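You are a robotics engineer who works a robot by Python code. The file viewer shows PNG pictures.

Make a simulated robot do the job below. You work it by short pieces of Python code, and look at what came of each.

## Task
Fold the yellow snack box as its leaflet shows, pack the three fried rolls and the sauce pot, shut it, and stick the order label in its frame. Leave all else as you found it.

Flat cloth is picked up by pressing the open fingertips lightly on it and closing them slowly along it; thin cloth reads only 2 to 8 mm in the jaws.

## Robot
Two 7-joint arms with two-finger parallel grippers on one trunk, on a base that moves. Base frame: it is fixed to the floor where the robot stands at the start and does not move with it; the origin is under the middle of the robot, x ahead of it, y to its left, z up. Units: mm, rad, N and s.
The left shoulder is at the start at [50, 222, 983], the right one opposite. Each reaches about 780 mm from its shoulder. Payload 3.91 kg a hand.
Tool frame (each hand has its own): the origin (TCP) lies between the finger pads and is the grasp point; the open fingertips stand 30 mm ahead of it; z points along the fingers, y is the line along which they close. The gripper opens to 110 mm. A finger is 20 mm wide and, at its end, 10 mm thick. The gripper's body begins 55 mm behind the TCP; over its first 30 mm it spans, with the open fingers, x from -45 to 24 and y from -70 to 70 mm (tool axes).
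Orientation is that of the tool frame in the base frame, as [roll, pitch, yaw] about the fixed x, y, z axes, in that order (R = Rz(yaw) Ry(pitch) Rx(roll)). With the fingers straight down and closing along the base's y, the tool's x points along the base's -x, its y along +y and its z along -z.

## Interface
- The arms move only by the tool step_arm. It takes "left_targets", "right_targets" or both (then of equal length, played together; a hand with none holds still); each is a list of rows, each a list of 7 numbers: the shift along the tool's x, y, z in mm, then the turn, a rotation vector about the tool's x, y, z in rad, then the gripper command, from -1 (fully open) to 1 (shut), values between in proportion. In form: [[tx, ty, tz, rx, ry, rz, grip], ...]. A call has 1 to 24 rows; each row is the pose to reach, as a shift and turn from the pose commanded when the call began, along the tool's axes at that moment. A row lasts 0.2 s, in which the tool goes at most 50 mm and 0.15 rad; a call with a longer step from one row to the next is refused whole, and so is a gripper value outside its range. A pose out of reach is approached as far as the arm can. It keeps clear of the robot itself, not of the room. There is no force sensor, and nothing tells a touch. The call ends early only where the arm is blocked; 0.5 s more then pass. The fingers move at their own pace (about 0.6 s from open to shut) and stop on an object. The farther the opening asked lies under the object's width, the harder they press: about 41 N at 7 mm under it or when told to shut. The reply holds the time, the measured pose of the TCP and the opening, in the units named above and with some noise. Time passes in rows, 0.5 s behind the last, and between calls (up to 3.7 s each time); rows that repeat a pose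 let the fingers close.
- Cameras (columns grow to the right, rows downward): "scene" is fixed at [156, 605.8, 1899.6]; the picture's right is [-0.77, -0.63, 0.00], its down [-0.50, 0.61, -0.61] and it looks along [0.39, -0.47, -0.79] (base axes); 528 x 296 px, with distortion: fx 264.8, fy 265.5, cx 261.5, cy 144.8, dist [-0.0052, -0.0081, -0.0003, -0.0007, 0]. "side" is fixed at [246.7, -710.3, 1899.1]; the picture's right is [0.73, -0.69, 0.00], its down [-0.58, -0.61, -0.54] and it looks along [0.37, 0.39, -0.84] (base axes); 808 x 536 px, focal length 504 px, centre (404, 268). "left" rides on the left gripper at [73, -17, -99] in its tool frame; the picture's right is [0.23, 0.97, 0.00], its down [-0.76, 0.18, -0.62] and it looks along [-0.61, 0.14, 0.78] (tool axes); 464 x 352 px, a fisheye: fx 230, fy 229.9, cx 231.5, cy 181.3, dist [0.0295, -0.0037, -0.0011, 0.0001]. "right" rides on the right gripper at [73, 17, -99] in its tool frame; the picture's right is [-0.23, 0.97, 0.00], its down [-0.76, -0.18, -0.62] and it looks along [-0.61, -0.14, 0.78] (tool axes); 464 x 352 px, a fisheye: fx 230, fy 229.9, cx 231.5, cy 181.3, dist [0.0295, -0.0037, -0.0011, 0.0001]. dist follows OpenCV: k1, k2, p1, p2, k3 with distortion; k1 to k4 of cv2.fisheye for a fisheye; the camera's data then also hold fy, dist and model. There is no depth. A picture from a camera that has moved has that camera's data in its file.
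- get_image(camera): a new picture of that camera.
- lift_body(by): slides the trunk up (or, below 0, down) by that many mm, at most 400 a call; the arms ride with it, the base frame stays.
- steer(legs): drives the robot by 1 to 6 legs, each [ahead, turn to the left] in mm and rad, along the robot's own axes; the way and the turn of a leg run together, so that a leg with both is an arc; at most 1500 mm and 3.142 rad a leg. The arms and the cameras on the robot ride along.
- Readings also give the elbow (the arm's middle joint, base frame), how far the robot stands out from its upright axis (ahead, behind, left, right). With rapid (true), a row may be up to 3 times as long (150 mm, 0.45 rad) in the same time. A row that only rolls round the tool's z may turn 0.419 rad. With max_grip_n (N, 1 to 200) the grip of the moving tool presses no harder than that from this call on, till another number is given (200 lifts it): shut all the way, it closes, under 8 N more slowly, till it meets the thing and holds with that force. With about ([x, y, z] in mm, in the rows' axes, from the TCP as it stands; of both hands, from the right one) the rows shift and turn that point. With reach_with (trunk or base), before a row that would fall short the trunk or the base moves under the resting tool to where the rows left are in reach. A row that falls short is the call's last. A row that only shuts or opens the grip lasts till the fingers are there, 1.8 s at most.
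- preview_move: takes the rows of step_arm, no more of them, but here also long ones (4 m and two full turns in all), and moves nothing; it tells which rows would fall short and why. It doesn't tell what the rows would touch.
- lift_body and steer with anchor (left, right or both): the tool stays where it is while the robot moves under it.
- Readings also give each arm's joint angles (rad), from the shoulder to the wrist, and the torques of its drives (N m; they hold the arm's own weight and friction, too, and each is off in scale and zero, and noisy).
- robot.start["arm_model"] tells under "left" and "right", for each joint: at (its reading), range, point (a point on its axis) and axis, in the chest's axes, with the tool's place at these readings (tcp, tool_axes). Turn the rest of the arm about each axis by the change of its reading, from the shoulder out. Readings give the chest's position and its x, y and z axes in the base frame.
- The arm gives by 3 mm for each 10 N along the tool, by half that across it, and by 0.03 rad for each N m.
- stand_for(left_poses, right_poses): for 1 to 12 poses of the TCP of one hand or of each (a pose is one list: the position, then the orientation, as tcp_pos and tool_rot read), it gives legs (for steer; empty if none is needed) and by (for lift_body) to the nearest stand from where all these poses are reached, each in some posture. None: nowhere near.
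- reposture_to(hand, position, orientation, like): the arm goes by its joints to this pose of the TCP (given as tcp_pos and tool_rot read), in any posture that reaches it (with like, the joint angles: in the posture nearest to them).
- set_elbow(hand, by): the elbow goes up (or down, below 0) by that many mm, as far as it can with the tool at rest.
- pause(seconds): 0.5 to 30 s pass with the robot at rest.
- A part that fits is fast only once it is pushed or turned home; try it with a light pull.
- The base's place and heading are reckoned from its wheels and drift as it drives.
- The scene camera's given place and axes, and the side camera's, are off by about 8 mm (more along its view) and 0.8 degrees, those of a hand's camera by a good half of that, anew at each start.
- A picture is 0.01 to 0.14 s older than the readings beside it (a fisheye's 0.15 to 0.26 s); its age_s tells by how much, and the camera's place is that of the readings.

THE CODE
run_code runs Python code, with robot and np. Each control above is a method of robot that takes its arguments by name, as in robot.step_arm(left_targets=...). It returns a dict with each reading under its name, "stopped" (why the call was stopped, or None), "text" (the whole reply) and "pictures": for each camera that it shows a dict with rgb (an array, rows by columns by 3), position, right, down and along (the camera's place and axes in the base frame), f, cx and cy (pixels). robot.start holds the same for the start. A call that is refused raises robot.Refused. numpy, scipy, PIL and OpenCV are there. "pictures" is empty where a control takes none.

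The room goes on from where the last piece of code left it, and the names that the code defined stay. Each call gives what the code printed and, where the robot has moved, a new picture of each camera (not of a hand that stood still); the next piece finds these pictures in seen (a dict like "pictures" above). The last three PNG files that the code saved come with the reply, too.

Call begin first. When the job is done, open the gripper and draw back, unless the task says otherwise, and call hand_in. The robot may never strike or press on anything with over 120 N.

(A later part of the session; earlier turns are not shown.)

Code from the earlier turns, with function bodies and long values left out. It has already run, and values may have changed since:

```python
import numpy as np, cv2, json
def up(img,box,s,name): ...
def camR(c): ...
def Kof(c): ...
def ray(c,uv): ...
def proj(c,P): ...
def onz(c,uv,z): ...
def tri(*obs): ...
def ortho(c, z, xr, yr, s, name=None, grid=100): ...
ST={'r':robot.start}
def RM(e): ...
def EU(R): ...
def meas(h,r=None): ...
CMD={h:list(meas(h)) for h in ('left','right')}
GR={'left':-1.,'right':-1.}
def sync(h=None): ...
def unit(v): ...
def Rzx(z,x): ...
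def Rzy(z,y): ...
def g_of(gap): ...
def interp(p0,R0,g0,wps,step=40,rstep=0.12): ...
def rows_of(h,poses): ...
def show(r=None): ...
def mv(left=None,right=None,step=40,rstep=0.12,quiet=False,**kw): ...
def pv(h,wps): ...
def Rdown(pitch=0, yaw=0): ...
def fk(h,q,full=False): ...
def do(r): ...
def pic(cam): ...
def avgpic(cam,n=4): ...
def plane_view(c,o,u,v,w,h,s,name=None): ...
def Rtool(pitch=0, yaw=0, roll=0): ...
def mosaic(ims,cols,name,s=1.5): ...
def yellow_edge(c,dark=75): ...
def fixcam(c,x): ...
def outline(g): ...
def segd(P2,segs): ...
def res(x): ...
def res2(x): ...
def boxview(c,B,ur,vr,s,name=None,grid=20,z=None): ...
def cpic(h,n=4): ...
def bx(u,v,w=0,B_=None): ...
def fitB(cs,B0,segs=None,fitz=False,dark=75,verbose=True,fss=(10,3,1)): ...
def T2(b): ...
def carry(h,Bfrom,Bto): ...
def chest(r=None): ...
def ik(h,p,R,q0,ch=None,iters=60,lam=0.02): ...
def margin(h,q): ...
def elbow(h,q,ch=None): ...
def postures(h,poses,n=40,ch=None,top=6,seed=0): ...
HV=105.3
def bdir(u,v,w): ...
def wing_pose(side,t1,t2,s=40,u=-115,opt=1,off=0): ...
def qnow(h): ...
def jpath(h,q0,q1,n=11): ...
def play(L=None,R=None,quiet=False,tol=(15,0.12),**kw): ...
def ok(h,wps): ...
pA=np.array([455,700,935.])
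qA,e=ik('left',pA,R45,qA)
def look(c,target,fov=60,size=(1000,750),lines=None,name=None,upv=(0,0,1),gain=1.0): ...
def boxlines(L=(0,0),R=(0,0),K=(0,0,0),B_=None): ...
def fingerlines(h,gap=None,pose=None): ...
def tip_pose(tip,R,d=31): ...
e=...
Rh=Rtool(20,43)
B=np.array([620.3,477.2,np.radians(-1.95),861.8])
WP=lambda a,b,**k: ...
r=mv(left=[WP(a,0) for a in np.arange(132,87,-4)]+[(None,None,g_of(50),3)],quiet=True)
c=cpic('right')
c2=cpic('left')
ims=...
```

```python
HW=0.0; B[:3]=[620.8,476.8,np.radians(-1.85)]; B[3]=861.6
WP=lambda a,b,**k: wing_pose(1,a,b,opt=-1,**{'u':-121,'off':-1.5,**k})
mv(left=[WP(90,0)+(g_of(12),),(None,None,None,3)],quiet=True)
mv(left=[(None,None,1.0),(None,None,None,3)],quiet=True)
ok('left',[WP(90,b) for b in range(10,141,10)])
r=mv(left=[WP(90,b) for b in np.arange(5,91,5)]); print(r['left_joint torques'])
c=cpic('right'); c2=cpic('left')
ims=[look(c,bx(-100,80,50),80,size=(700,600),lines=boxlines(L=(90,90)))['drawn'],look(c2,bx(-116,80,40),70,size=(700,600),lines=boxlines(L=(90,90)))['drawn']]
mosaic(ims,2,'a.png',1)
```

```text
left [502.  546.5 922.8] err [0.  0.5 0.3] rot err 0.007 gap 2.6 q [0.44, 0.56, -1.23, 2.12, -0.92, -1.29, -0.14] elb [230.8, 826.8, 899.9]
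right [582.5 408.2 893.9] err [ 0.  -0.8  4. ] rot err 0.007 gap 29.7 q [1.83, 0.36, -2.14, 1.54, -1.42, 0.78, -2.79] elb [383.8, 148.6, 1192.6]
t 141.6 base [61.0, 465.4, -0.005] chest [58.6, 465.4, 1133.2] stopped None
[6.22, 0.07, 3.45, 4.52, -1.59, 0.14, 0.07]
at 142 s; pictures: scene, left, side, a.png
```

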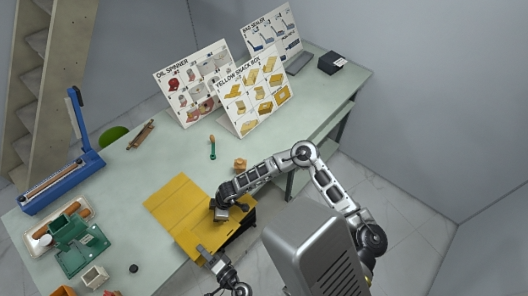

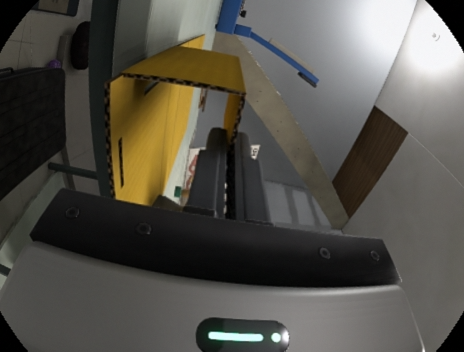

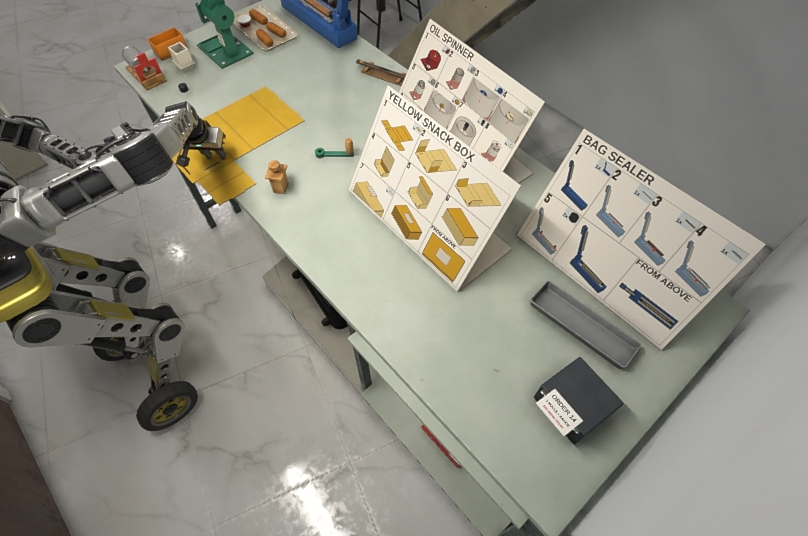

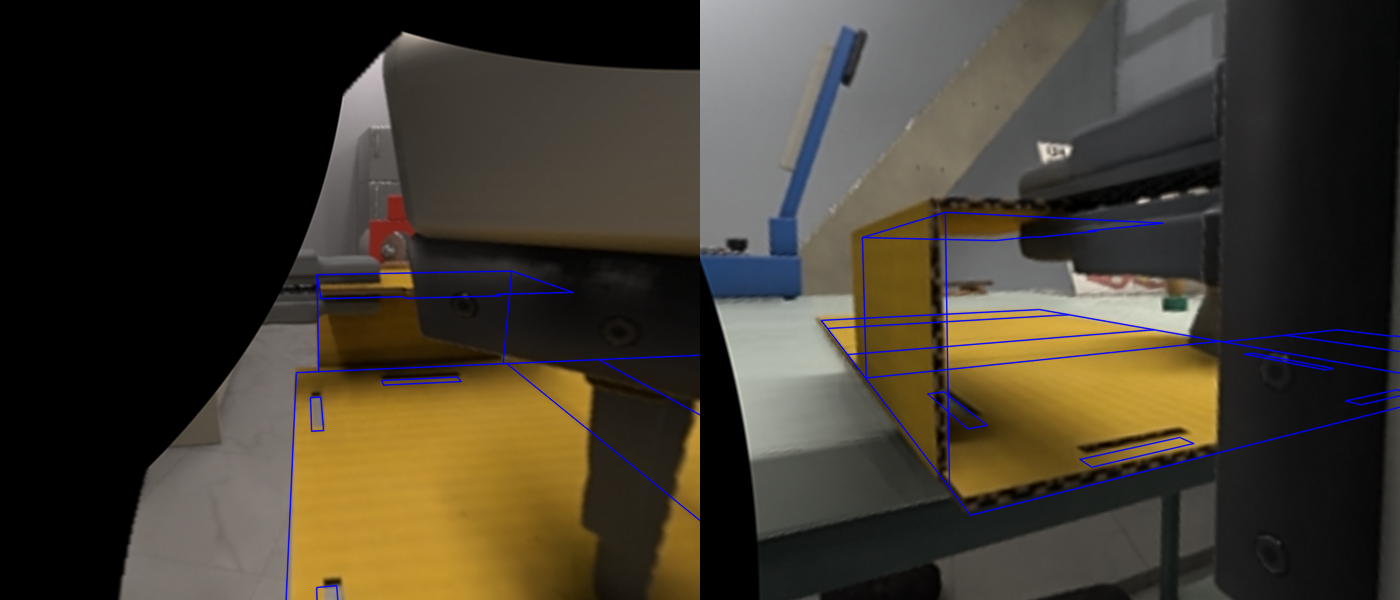

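```python
def WQ(a,b,dz=-2.5,**k):
    p,R=WP(a,b,**k); return p+[0,0,dz],R
r=mv(left=[WQ(90,90)]+[WQ(90,b) for b in np.arange(95,136,5)]); print(r['left_joint torques'])
c=cpic('right'); c2=cpic('left')
ims=[look(c,bx(-100,80,50),80,size=(700,600),lines=boxlines(L=(90,135)))['drawn'],look(c2,bx(-116,80,30),70,size=(700,600),lines=boxlines(L=(90,135)))['drawn']]
mosaic(ims,2,'a.png',1)
```

```text
left [503.  556.2 892.6] err [ 0.7 -0.4  1.3] rot err 0.006 gap 2.6 q [0.56, 0.61, -1.41, 2.05, -0.93, -1.35, -0.74] elb [247.3, 842.3, 919.5]
right [582.6 409.1 893.1] err [0.1 0.1 3.2] rot err 0.005 gap 29.7 q [1.83, 0.36, -2.14, 1.54, -1.42, 0.78, -2.79] elb [383.3, 153.9, 1193.3]
t 143.9 base [61.0, 465.4, -0.005] chest [58.6, 465.5, 1133.4] stopped None
[6.68, 0.22, 3.51, 3.88, -1.57, -0.51, 0.19]
at 144 s; pictures: scene, left, side, a.png
```

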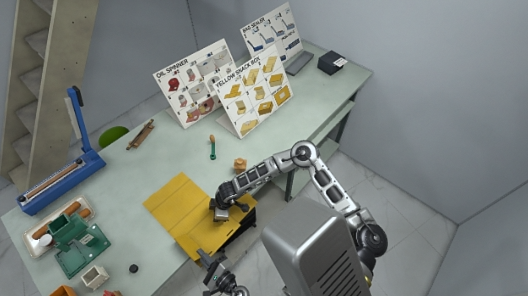

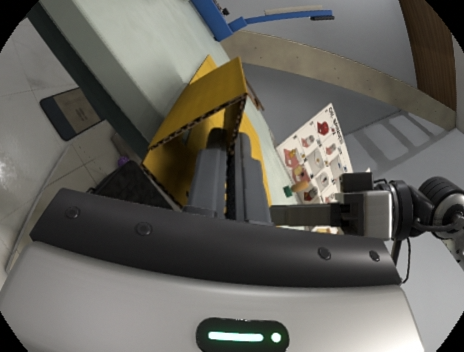

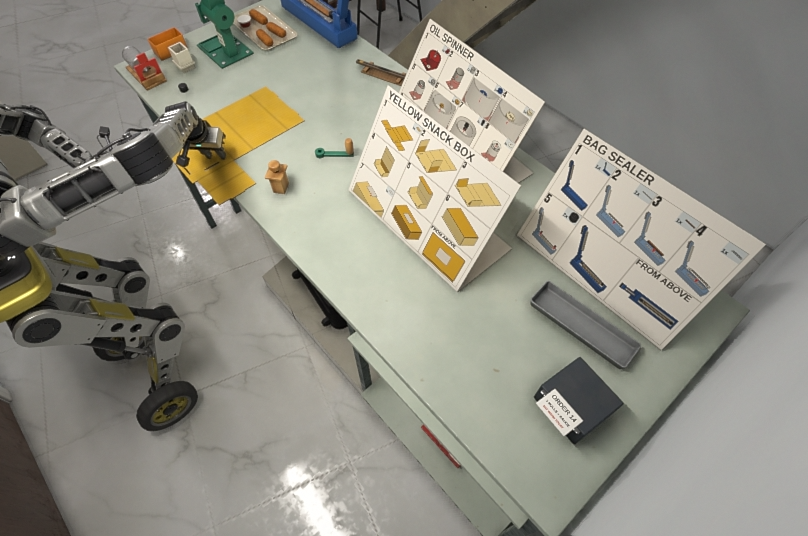

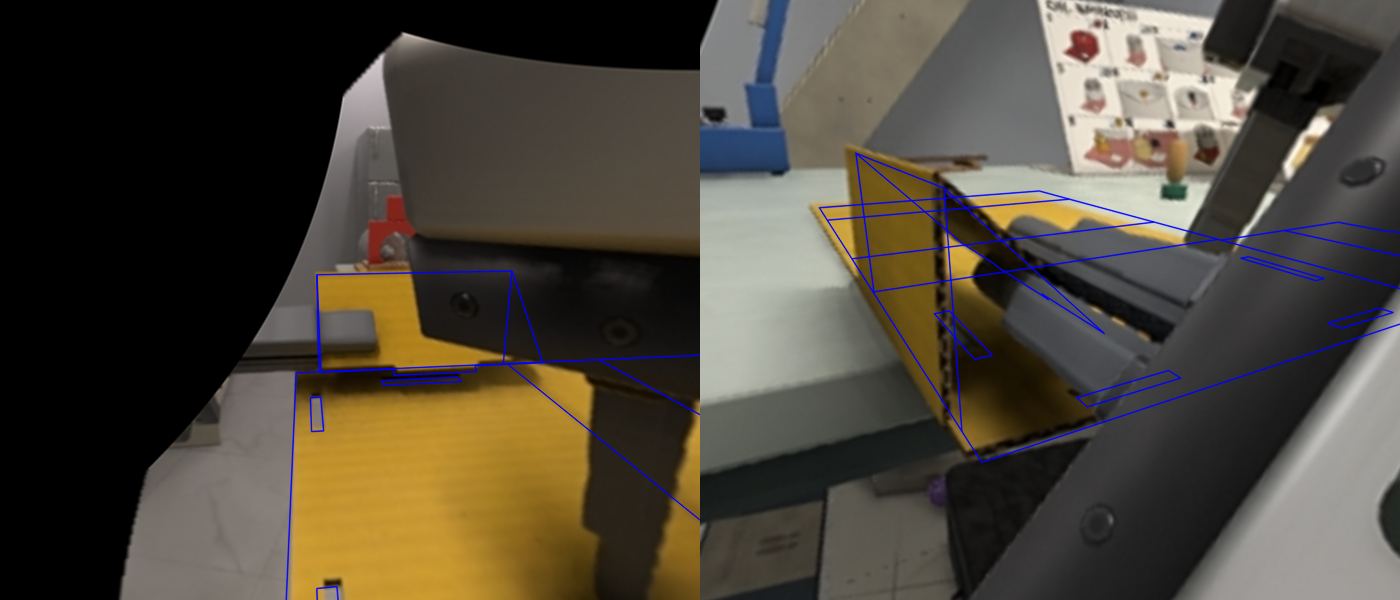

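```python
r=mv(left=[WQ(90,138,-3.5),WQ(90,141,-3.5),(None,None,None,2)]+[WQ(90,b,-3) for b in np.arange(135,94,-5)],quiet=True)
r=mv(left=[(None,None,g_of(30),3)],quiet=True)
r=mv(left=[WQ(90,95,-3,u=-165)],step=15,quiet=True)
c=cpic('right'); c2=cpic('left'); BR=fitB([c],B,fitz=True)
ims=[look(c,bx(-100,80,50),80,size=(700,600),lines=boxlines(L=(90,95)))['drawn'],look(c2,bx(-116,80,30),60,size=(700,600),lines=boxlines(L=(90,95)))['drawn']]
mosaic(ims,2,'a.png',1)
```

```text
B [621.5 478.6] deg -0.97 z 861.6 n 480 inl 392 med 0.18
at 149 s; pictures: scene, left, side, a.png
```

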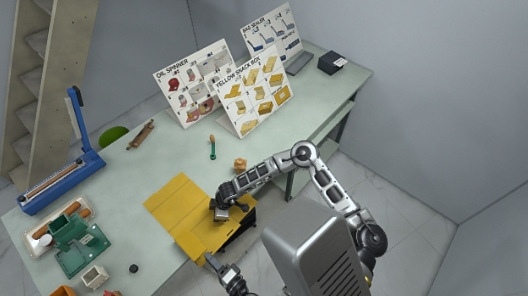

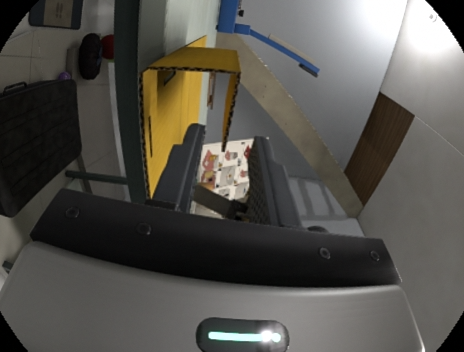

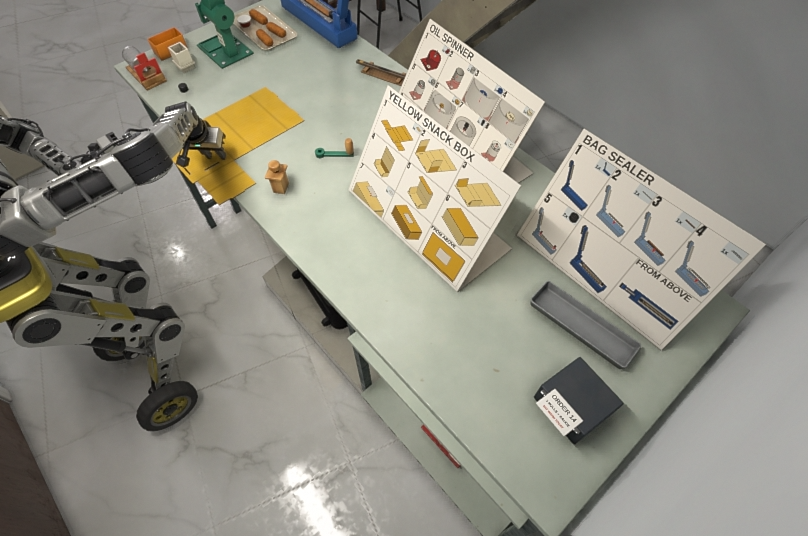

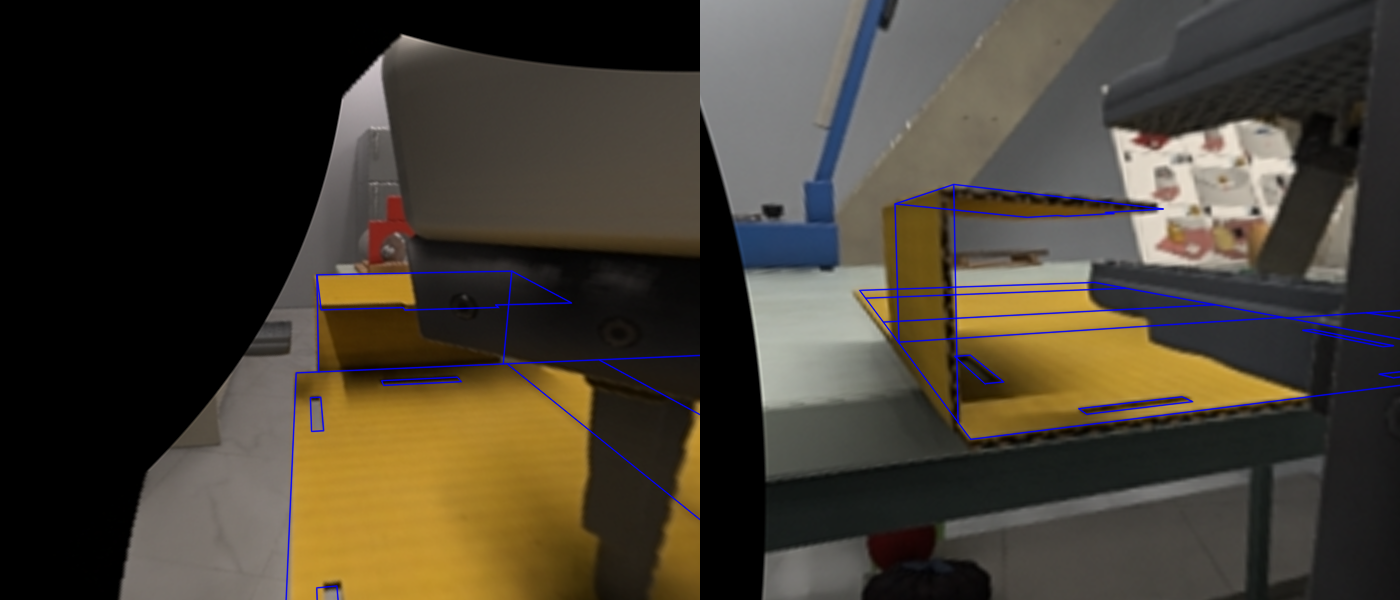

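```python
HW=-1.5; H1=59.2
B[:3]=[621.0,477.5,np.radians(-1.6)]
def vee(side,t1,al,sc=45,u=-108,opt=-1,extra=0):
    a=np.radians(al/2); t=np.radians(t1); ph=t+np.pi-a
    d=sc*np.cos(a)-1.5*np.sin(a)-10; gap=2*(sc*np.sin(a)+1.5*np.cos(a))+extra
    v=HV+H1*np.cos(t)+d*np.cos(ph); w=HW+H1*np.sin(t)+d*np.sin(ph)
    return bx(u,side*v,w),Rzx(bdir(1,0,0),opt*bdir(0,side*np.cos(ph),np.sin(ph))),g_of(gap)
ok('left',[vee(1,88,85,u=-165)[:2],vee(1,88,85)[:2],vee(1,82,19)[:2],vee(1,93,19)[:2]])
mv(left=[vee(1,88,85,u=-165,extra=20),(None,None,None,2),vee(1,88,85,extra=20)],step=15,quiet=True)
c2=cpic('left'); ims=[look(c2,bx(-116,85,30),70,size=(700,600),lines=boxlines(L=(88,95)))['drawn']]
mv(left=[vee(1,88,85),(None,None,None,2)]+[vee(1,np.interp(al,[30,85],[83,88]),al) for al in np.arange(80,29,-5)]+[(None,None,None,2)])
c2=cpic('left'); ims+=[look(c2,bx(-116,90,25),70,size=(700,600),lines=boxlines(L=(83,150)))['drawn']]
c=cpic('right'); look(c,bx(-70,90,20),50,lines=boxlines(L=(83,150)),name='b.png')
mosaic(ims,2,'a.png',1)
```

```text
left [516.  582.4 889.4] err [0.2 1.8 1.2] rot err 0.009 gap 28.0 q [0.61, 0.69, -1.44, 2.04, -0.9, -1.33, -1.06] elb [252.4, 860.3, 937.5]
right [582.6 408.8 892.8] err [ 0.1 -0.2  2.9] rot err 0.006 gap 29.7 q [1.83, 0.36, -2.14, 1.54, -1.42, 0.78, -2.79] elb [383.7, 151.7, 1195.9]
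t 156.2 base [61.0, 465.4, -0.005] chest [56.9, 465.6, 1132.6] stopped None
at 156 s; pictures: scene, left, side, b.png, a.png
```

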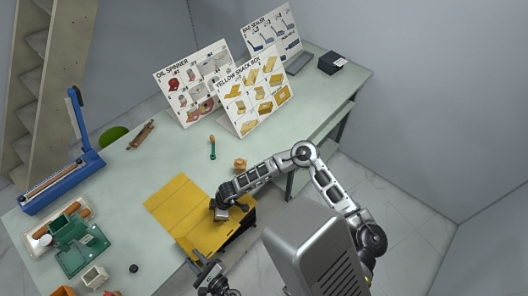

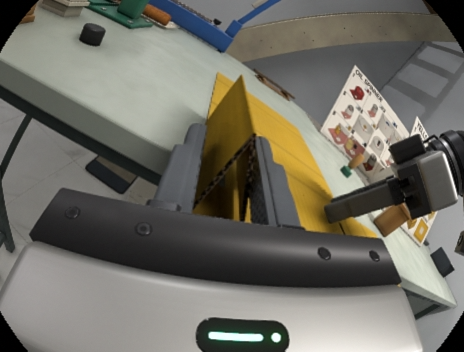

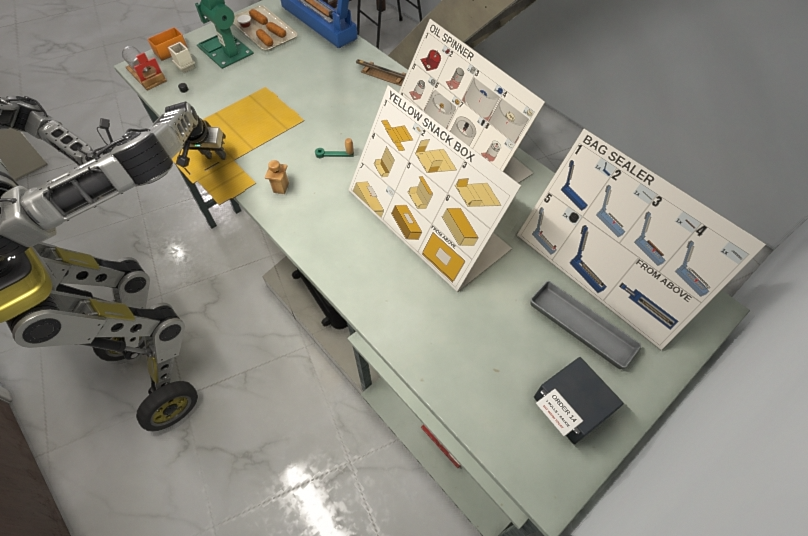

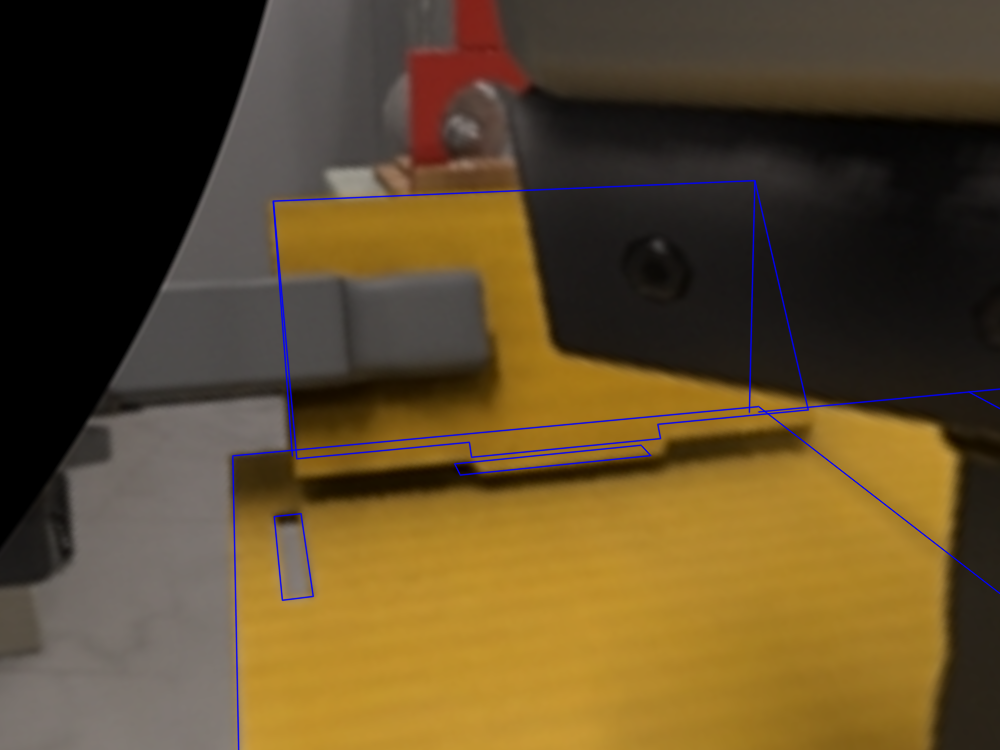

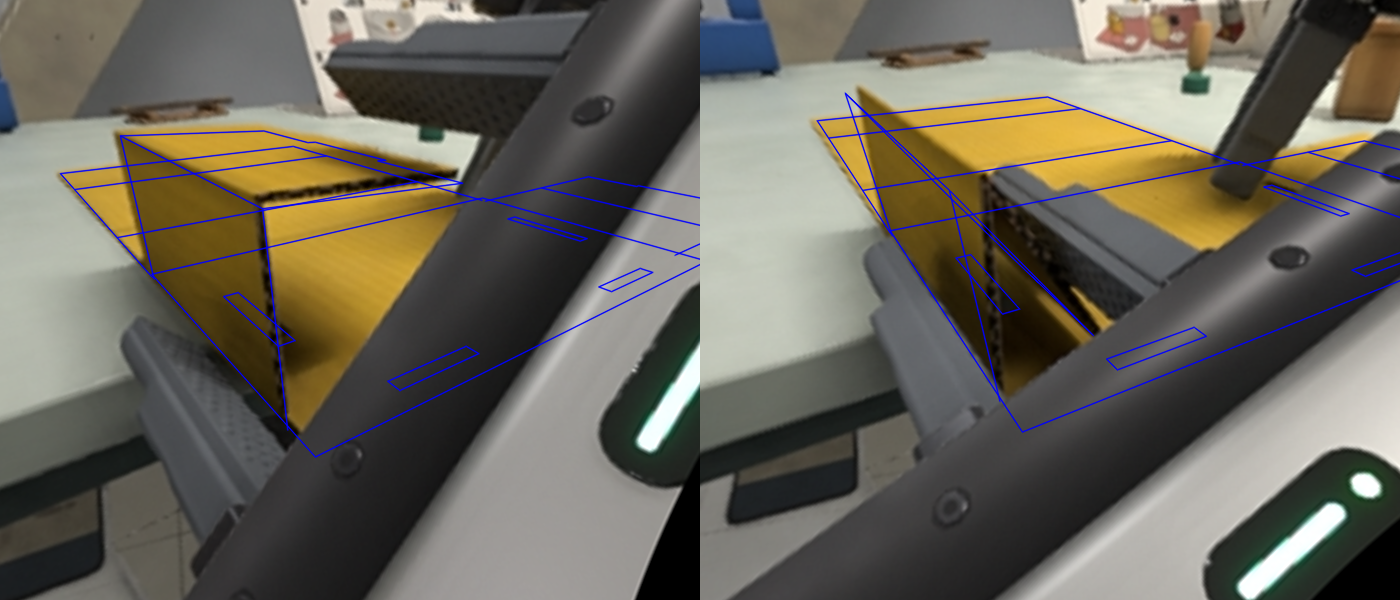

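```python
ims=[]
for t1,al in ((84,23),(85,18.5)):
    r=mv(left=[vee(1,t1,al),(None,None,None,4)],quiet=True); print(55*(1-GR['left']),r['left_finger_gap'],meas('left')[0]-CMD['left'][0])
    c2=cpic('left'); c=cpic('right')
    ims+=[look(c,bx(-75,90,15),30,size=(700,500))['drawn'],look(c2,bx(-116,95,25),50,size=(700,500),lines=boxlines(L=(90,161.5)),gain=1.4)['drawn']]
mosaic(ims,2,'a.png',1)
```

```text
20.88288821141023 21.6 [ 0.4 -0.2  1.8]
17.427820004025044 17.0 [-0.2  1.   2.4]
at 159 s; pictures: scene, left, side, a.png
```

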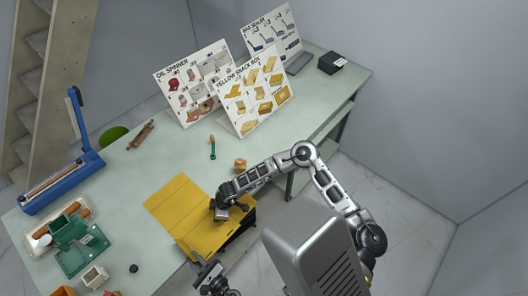

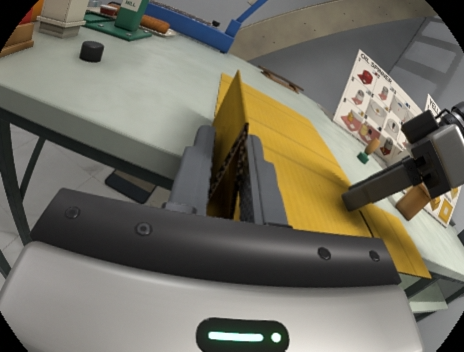

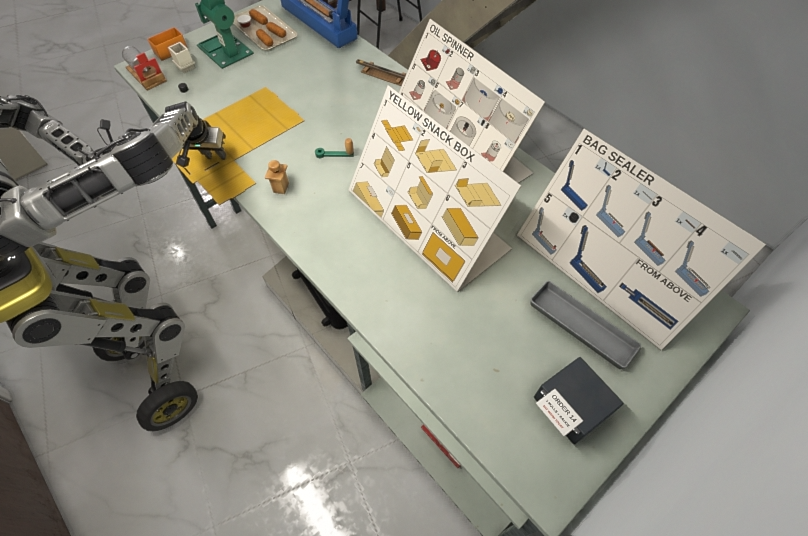

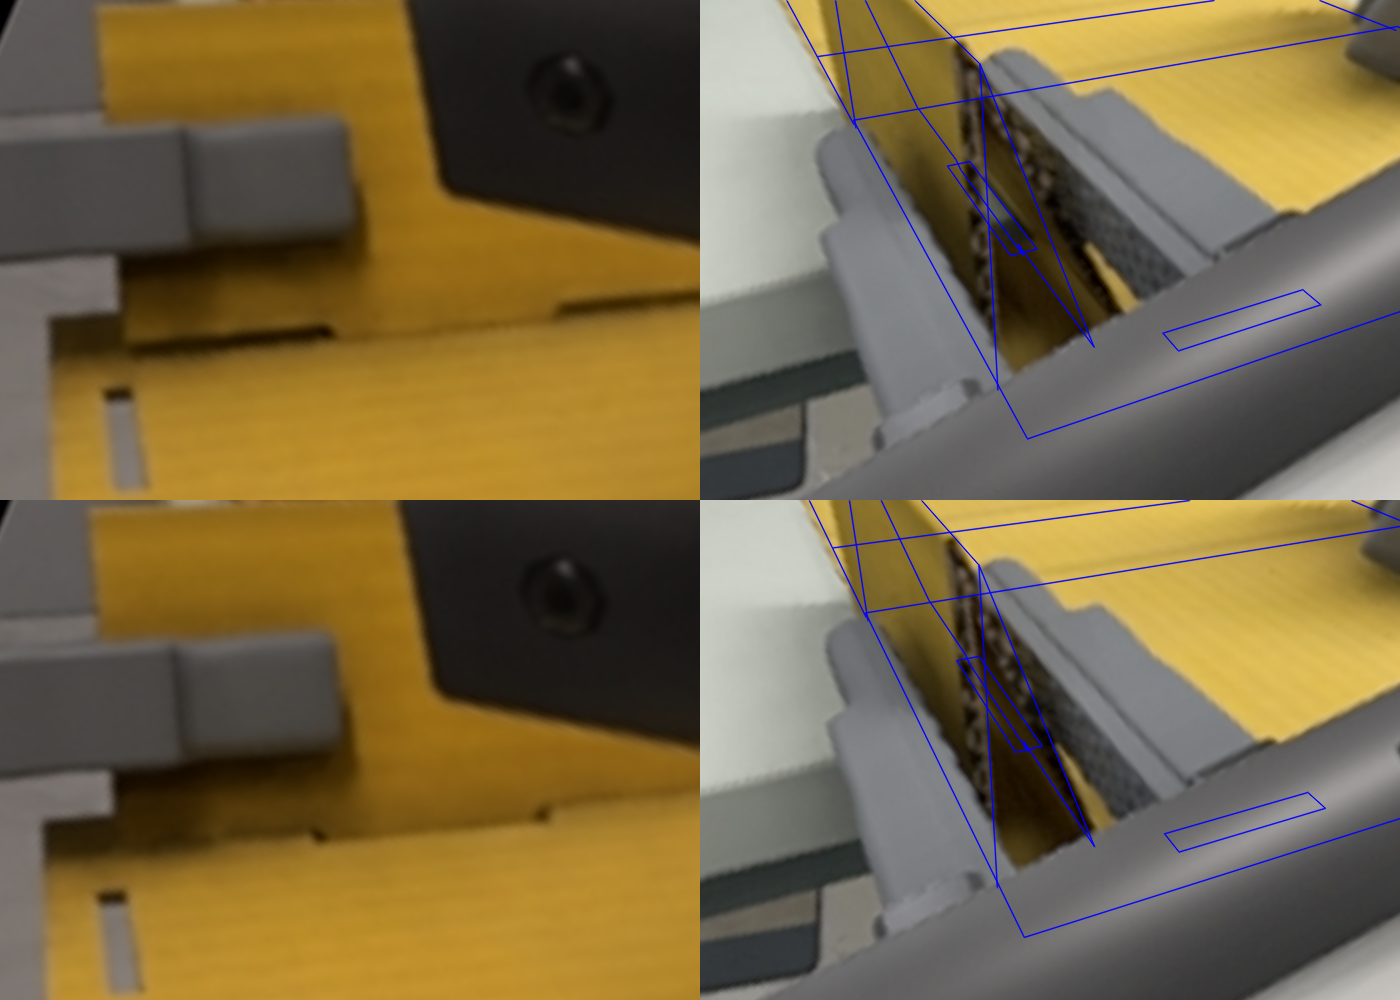

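```python
ims=[]
r=mv(left=[vee(1,88,18.5),vee(1,91,18.5),(None,None,None,3)],quiet=True); print(r['left_finger_gap'],meas('left')[0]-CMD['left'][0])
c2=cpic('left'); c=cpic('right')
ims+=[look(c,bx(-75,90,15),30,size=(700,500))['drawn'],look(c2,bx(-116,95,25),50,size=(700,500),lines=boxlines(L=(90,161.5)),gain=1.4)['drawn']]
r=mv(left=[(None,None,g_of(24),3),(None,None,g_of(50),3)],quiet=True)
p,R,_=vee(1,91,18.5,u=-170)
r=mv(left=[(p+[0,0,-10],R),(None,None,None,2)],step=15,quiet=True)
c2=cpic('left'); c=cpic('right')
ims+=[look(c,bx(-75,90,15),30,size=(700,500))['drawn'],look(c2,bx(-116,95,25),40,size=(700,500),lines=boxlines(L=(90,161.5)),gain=1.4)['drawn']]
mosaic(ims,2,'a.png',1)
```

```text
17.4 [0.1 1.9 0. ]
at 164 s; pictures: scene, left, side, a.png
```

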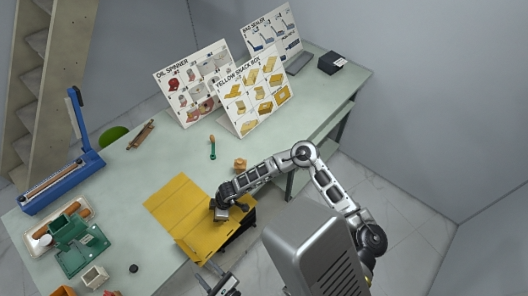

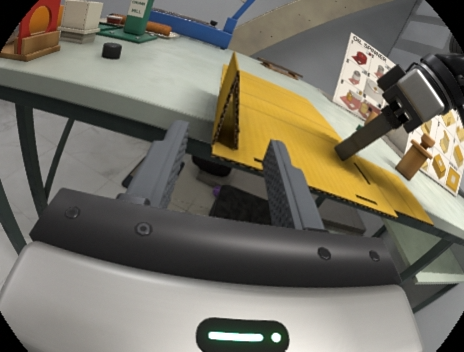

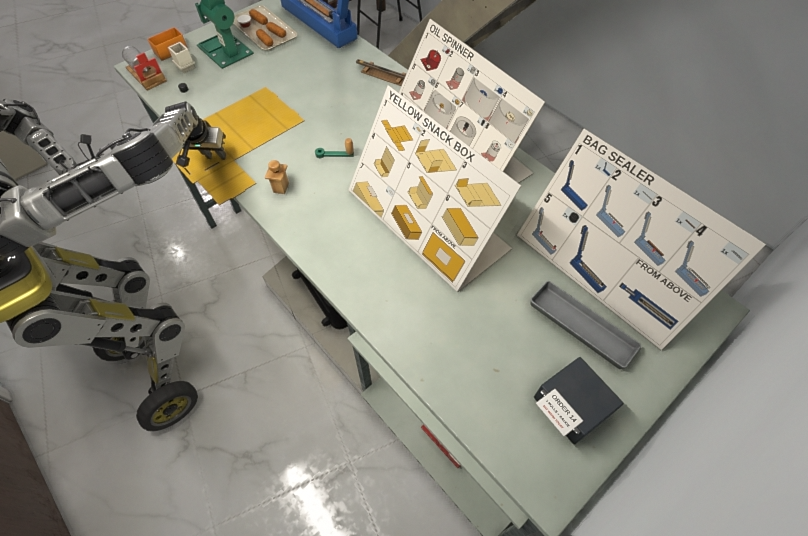

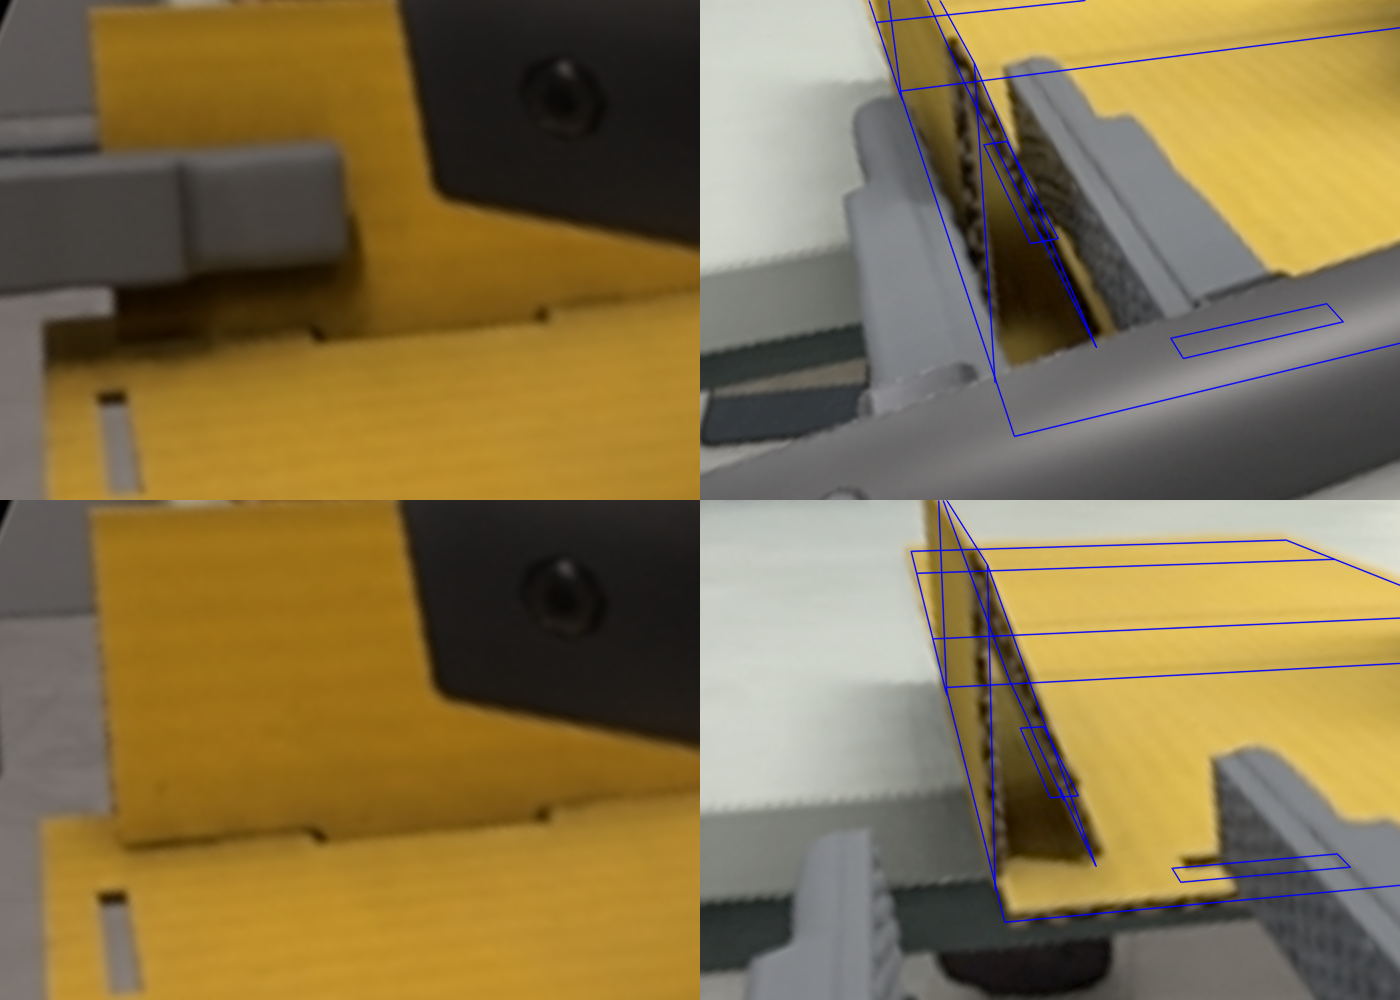

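```python
Rv=Rzx(bdir(1,0,0),bdir(0,0,1))
def tabview(c,side=1): return look(c,bx(-75,side*86,3),18,size=(700,300),gain=1.3)['drawn']
ims=[tabview(cpic('right',8))]
# gap 50: outer pad at v+25
mv(left=[(bx(-160,92,45),Rv),(bx(-108,92,45),Rv)],step=15,quiet=True)
for v in (86,84,82,80):
    r=mv(left=[(bx(-108,v,45),Rv,None,3)],quiet=True); print(v,meas('left')[0]-CMD['left'][0],r['left_joint torques'])
    ims.append(tabview(cpic('right',8)))
c2=cpic('left')
mv(left=[(bx(-108,92,45),Rv),(bx(-175,92,45),Rv),(None,None,None,2)],step=15,quiet=True)
ims.append(tabview(cpic('right',8)))
mosaic(ims,2,'a.png',1)
c2=cpic('left'); look(c2,bx(-116,95,25),35,lines=boxlines(L=(90,161.5)),gain=1.4,name='b.png');
```

```text
86 [-0.4  0.1  2.2] [6.02, -0.13, 3.68, 3.17, -1.02, -0.24, 0.26]
84 [1.2 1.7 1.7] [6.68, -0.76, 3.89, 3.29, -1.37, 0.07, 0.19]
82 [0.9 1.  0.7] [6.92, -0.73, 3.51, 3.71, -1.32, 0.41, 0.2]
80 [0.9 3.  1.2] [5.97, -1.32, 3.0, 3.43, -1.2, 0.44, 0.28]
at 170 s; pictures: scene, left, side, a.png, b.png
```

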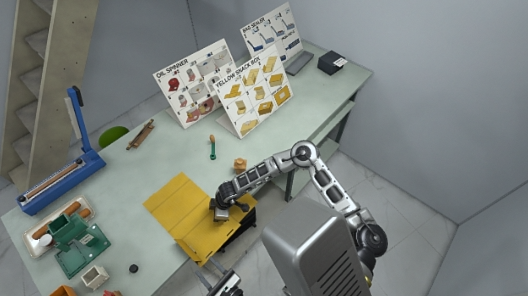

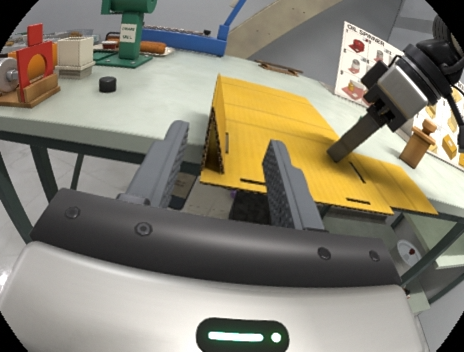

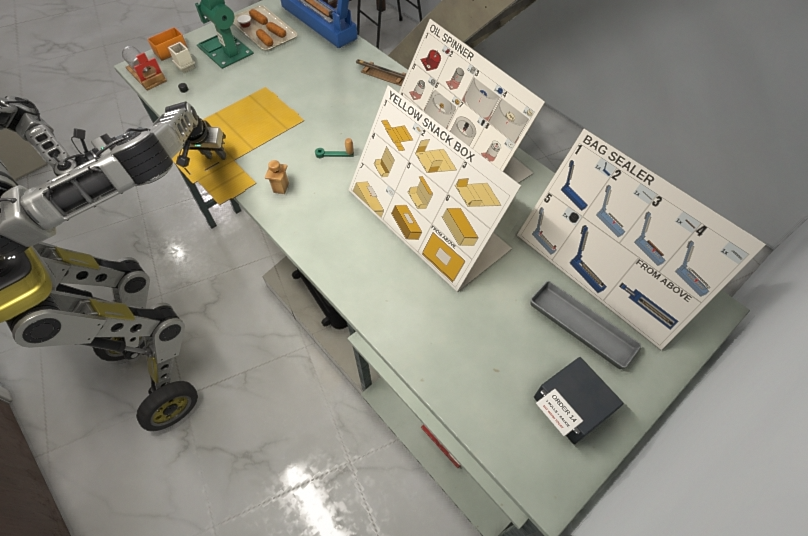

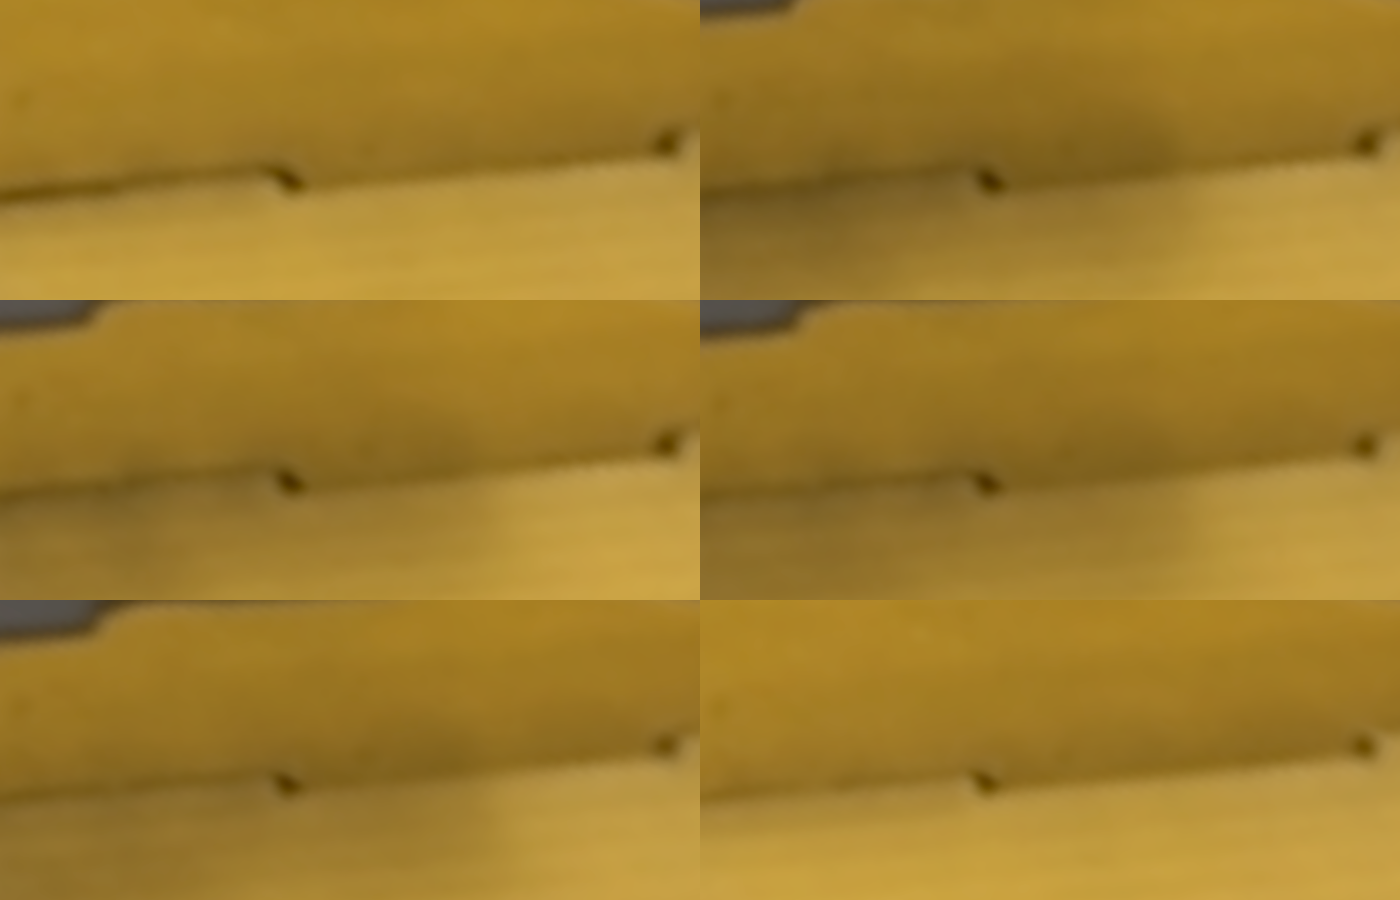

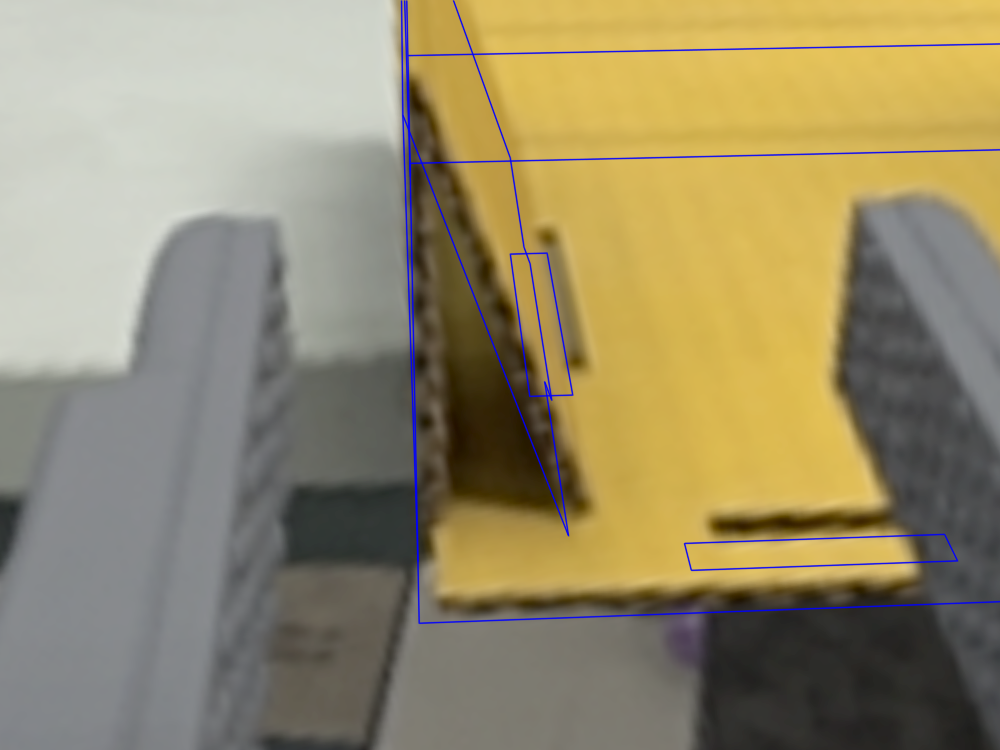

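```python
def Rcam_far(pitch,yaw): return Rtool(pitch,yaw)@np.diag([-1,-1,1.])
def simpath(h,wps,q=None,verbose=True):
    T=interp(*CMD[h],GR[h],wps,30,0.1); q=qnow(h) if q is None else q; worst=0; mm=9
    for p,R,g in T:
        q,e=ik(h,p,R,q); worst=max(worst,e); mm=min(mm,margin(h,q))
    print('worst %.3f margin %.2f'%(worst,mm),np.round(q,2).tolist(),elbow(h,q)); return q
show()
for nm,R in (('far -45',Rcam_far(20,-45)),('far 0',Rcam_far(20,0)),('near -45',Rtool(20,-45))):
    w=tip_pose(bx(-30,50,0),R); wps=[((480,620,990),Rcam_far(60,0)),(w[0]+[0,0,100],R),w]
    print(nm); simpath('left',wps); pv('left',wps)
```

```text
left [448.3 575.1 908.4] err [-0.3  0.7  1.8] rot err 0.005 gap 50.3 q [0.59, 0.72, -1.57, 2.24, -0.98, -1.53, -1.53] elb [243.2, 868.7, 936.7]
right [581.4 409.1 893.9] err [-1.1  0.1  4. ] rot err 0.006 gap 29.7 q [1.83, 0.36, -2.14, 1.54, -1.42, 0.78, -2.79] elb [385.7, 151.1, 1197.4]
t 170.4 base [61.0, 465.4, -0.005] chest [57.0, 465.6, 1133.3] stopped None
far -45
worst 0.000 margin 0.01 [1.14, 0.47, -1.17, 1.54, 1.12, -1.4, -2.96] [ 361.1  805.1 1026.8]
every row is in reach
far 0
worst 0.000 margin 0.01 [1.05, 0.32, -1.07, 1.57, 0.76, -1.67, -2.14] [364.1 763.2 999.4]
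every row is in reach
near -45
worst 0.007 margin 0.00 [0.82, 0.23, -0.63, 1.54, 0.71, -1.72, -0.06] [333.6 742.5 945.5]
every row is in reach
at 170 s; pictures: scene, side
```

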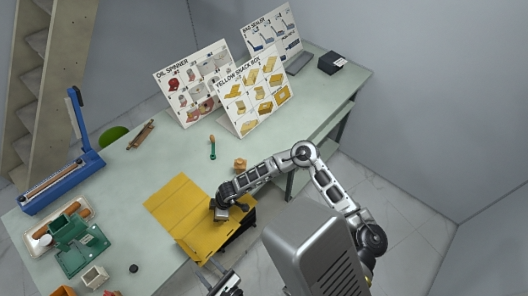

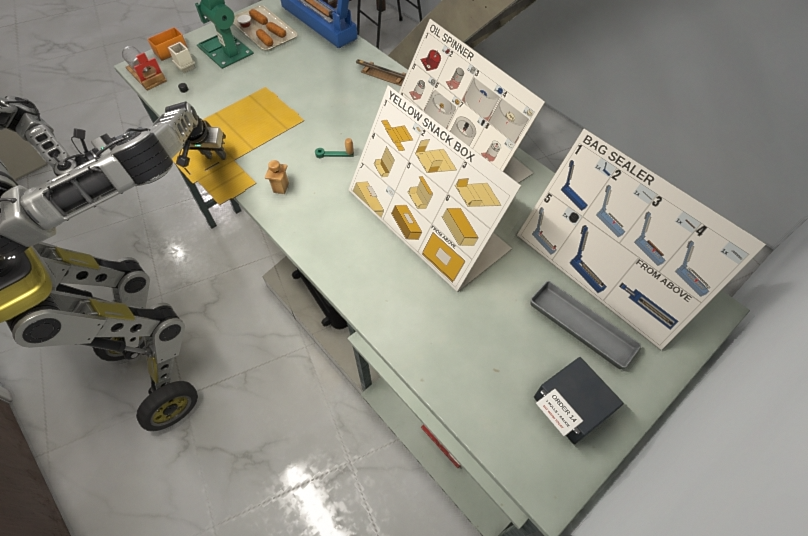

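```python
mv(right=[tip_pose(bx(-28,-62,15),Rh)+(None,2),tip_pose(bx(-40,-80,120),Rh),((510,260,1030),Rtool(20,15),-1.0),((500,250,1004),Rtool(58,5))],quiet=True)
mv(left=[((450,640,960),None),((490,680,1030),Rcam_far(45,0))],quiet=True)
r=robot.set_elbow(hand='right',by=-260); ST['r']=r; show()
R60=wing_pose(-1,60,0,opt=-1)[1]; pA=np.array([450,240,935.]); qA,e=ik('right',pA,R60,[-0.44,0.39,-0.1,2.34,-0.61,-0.41,1.41]); print(np.round(qA,2).tolist(),e)
jpath('right',qnow('right'),qA)
```

```text
STOPPED None
['left hand out of reach, approached as far as the arm can: row 4 (row 4: joint 4 at its end (1 is at the shoulder); short by 4.0 mm and 0.035 rad)', "left joints allow a turn about the tool's z of: [2.094, -5.934]"]
left [455.  645.2 966.7] err [-35.  -34.8 -63.3] rot err 0.706 gap 50.3 q [0.68, 1.04, -1.45, 2.51, -0.71, -1.43, -1.54] elb [218.3, 933.6, 1005.0]
right [ 500.9  248.9 1005.6] err [ 0.9 -1.1  1.6] rot err 0.004 gap 110.0 q [1.98, 1.16, -2.15, 2.46, -2.69, 1.1, -1.56] elb [233.8, -26.1, 1179.2]
t 175.3 base [61.0, 465.3, -0.005] chest [57.9, 466.0, 1134.6] stopped None
Traceback (most recent call last):
  File "code45", line 3, in <module>
    mv(left=[((450,640,960),None),((490,680,1030),Rcam_far(45,0))],quiet=True)
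    ~~^^^^^^^^^^^^^^^^^^^^^^^^^^^^^^^^^^^^^^^^^^^^^^^^^^^^^^^^^^^^^^^^^^^^^^^^
  File "code4", line 59, in mv
    return play(L,R,quiet,**kw)
  File "code25", line 22, in play
    raise RuntimeError('move ended early')
RuntimeError: move ended early
at 175 s; pictures: scene, right, left, side
```

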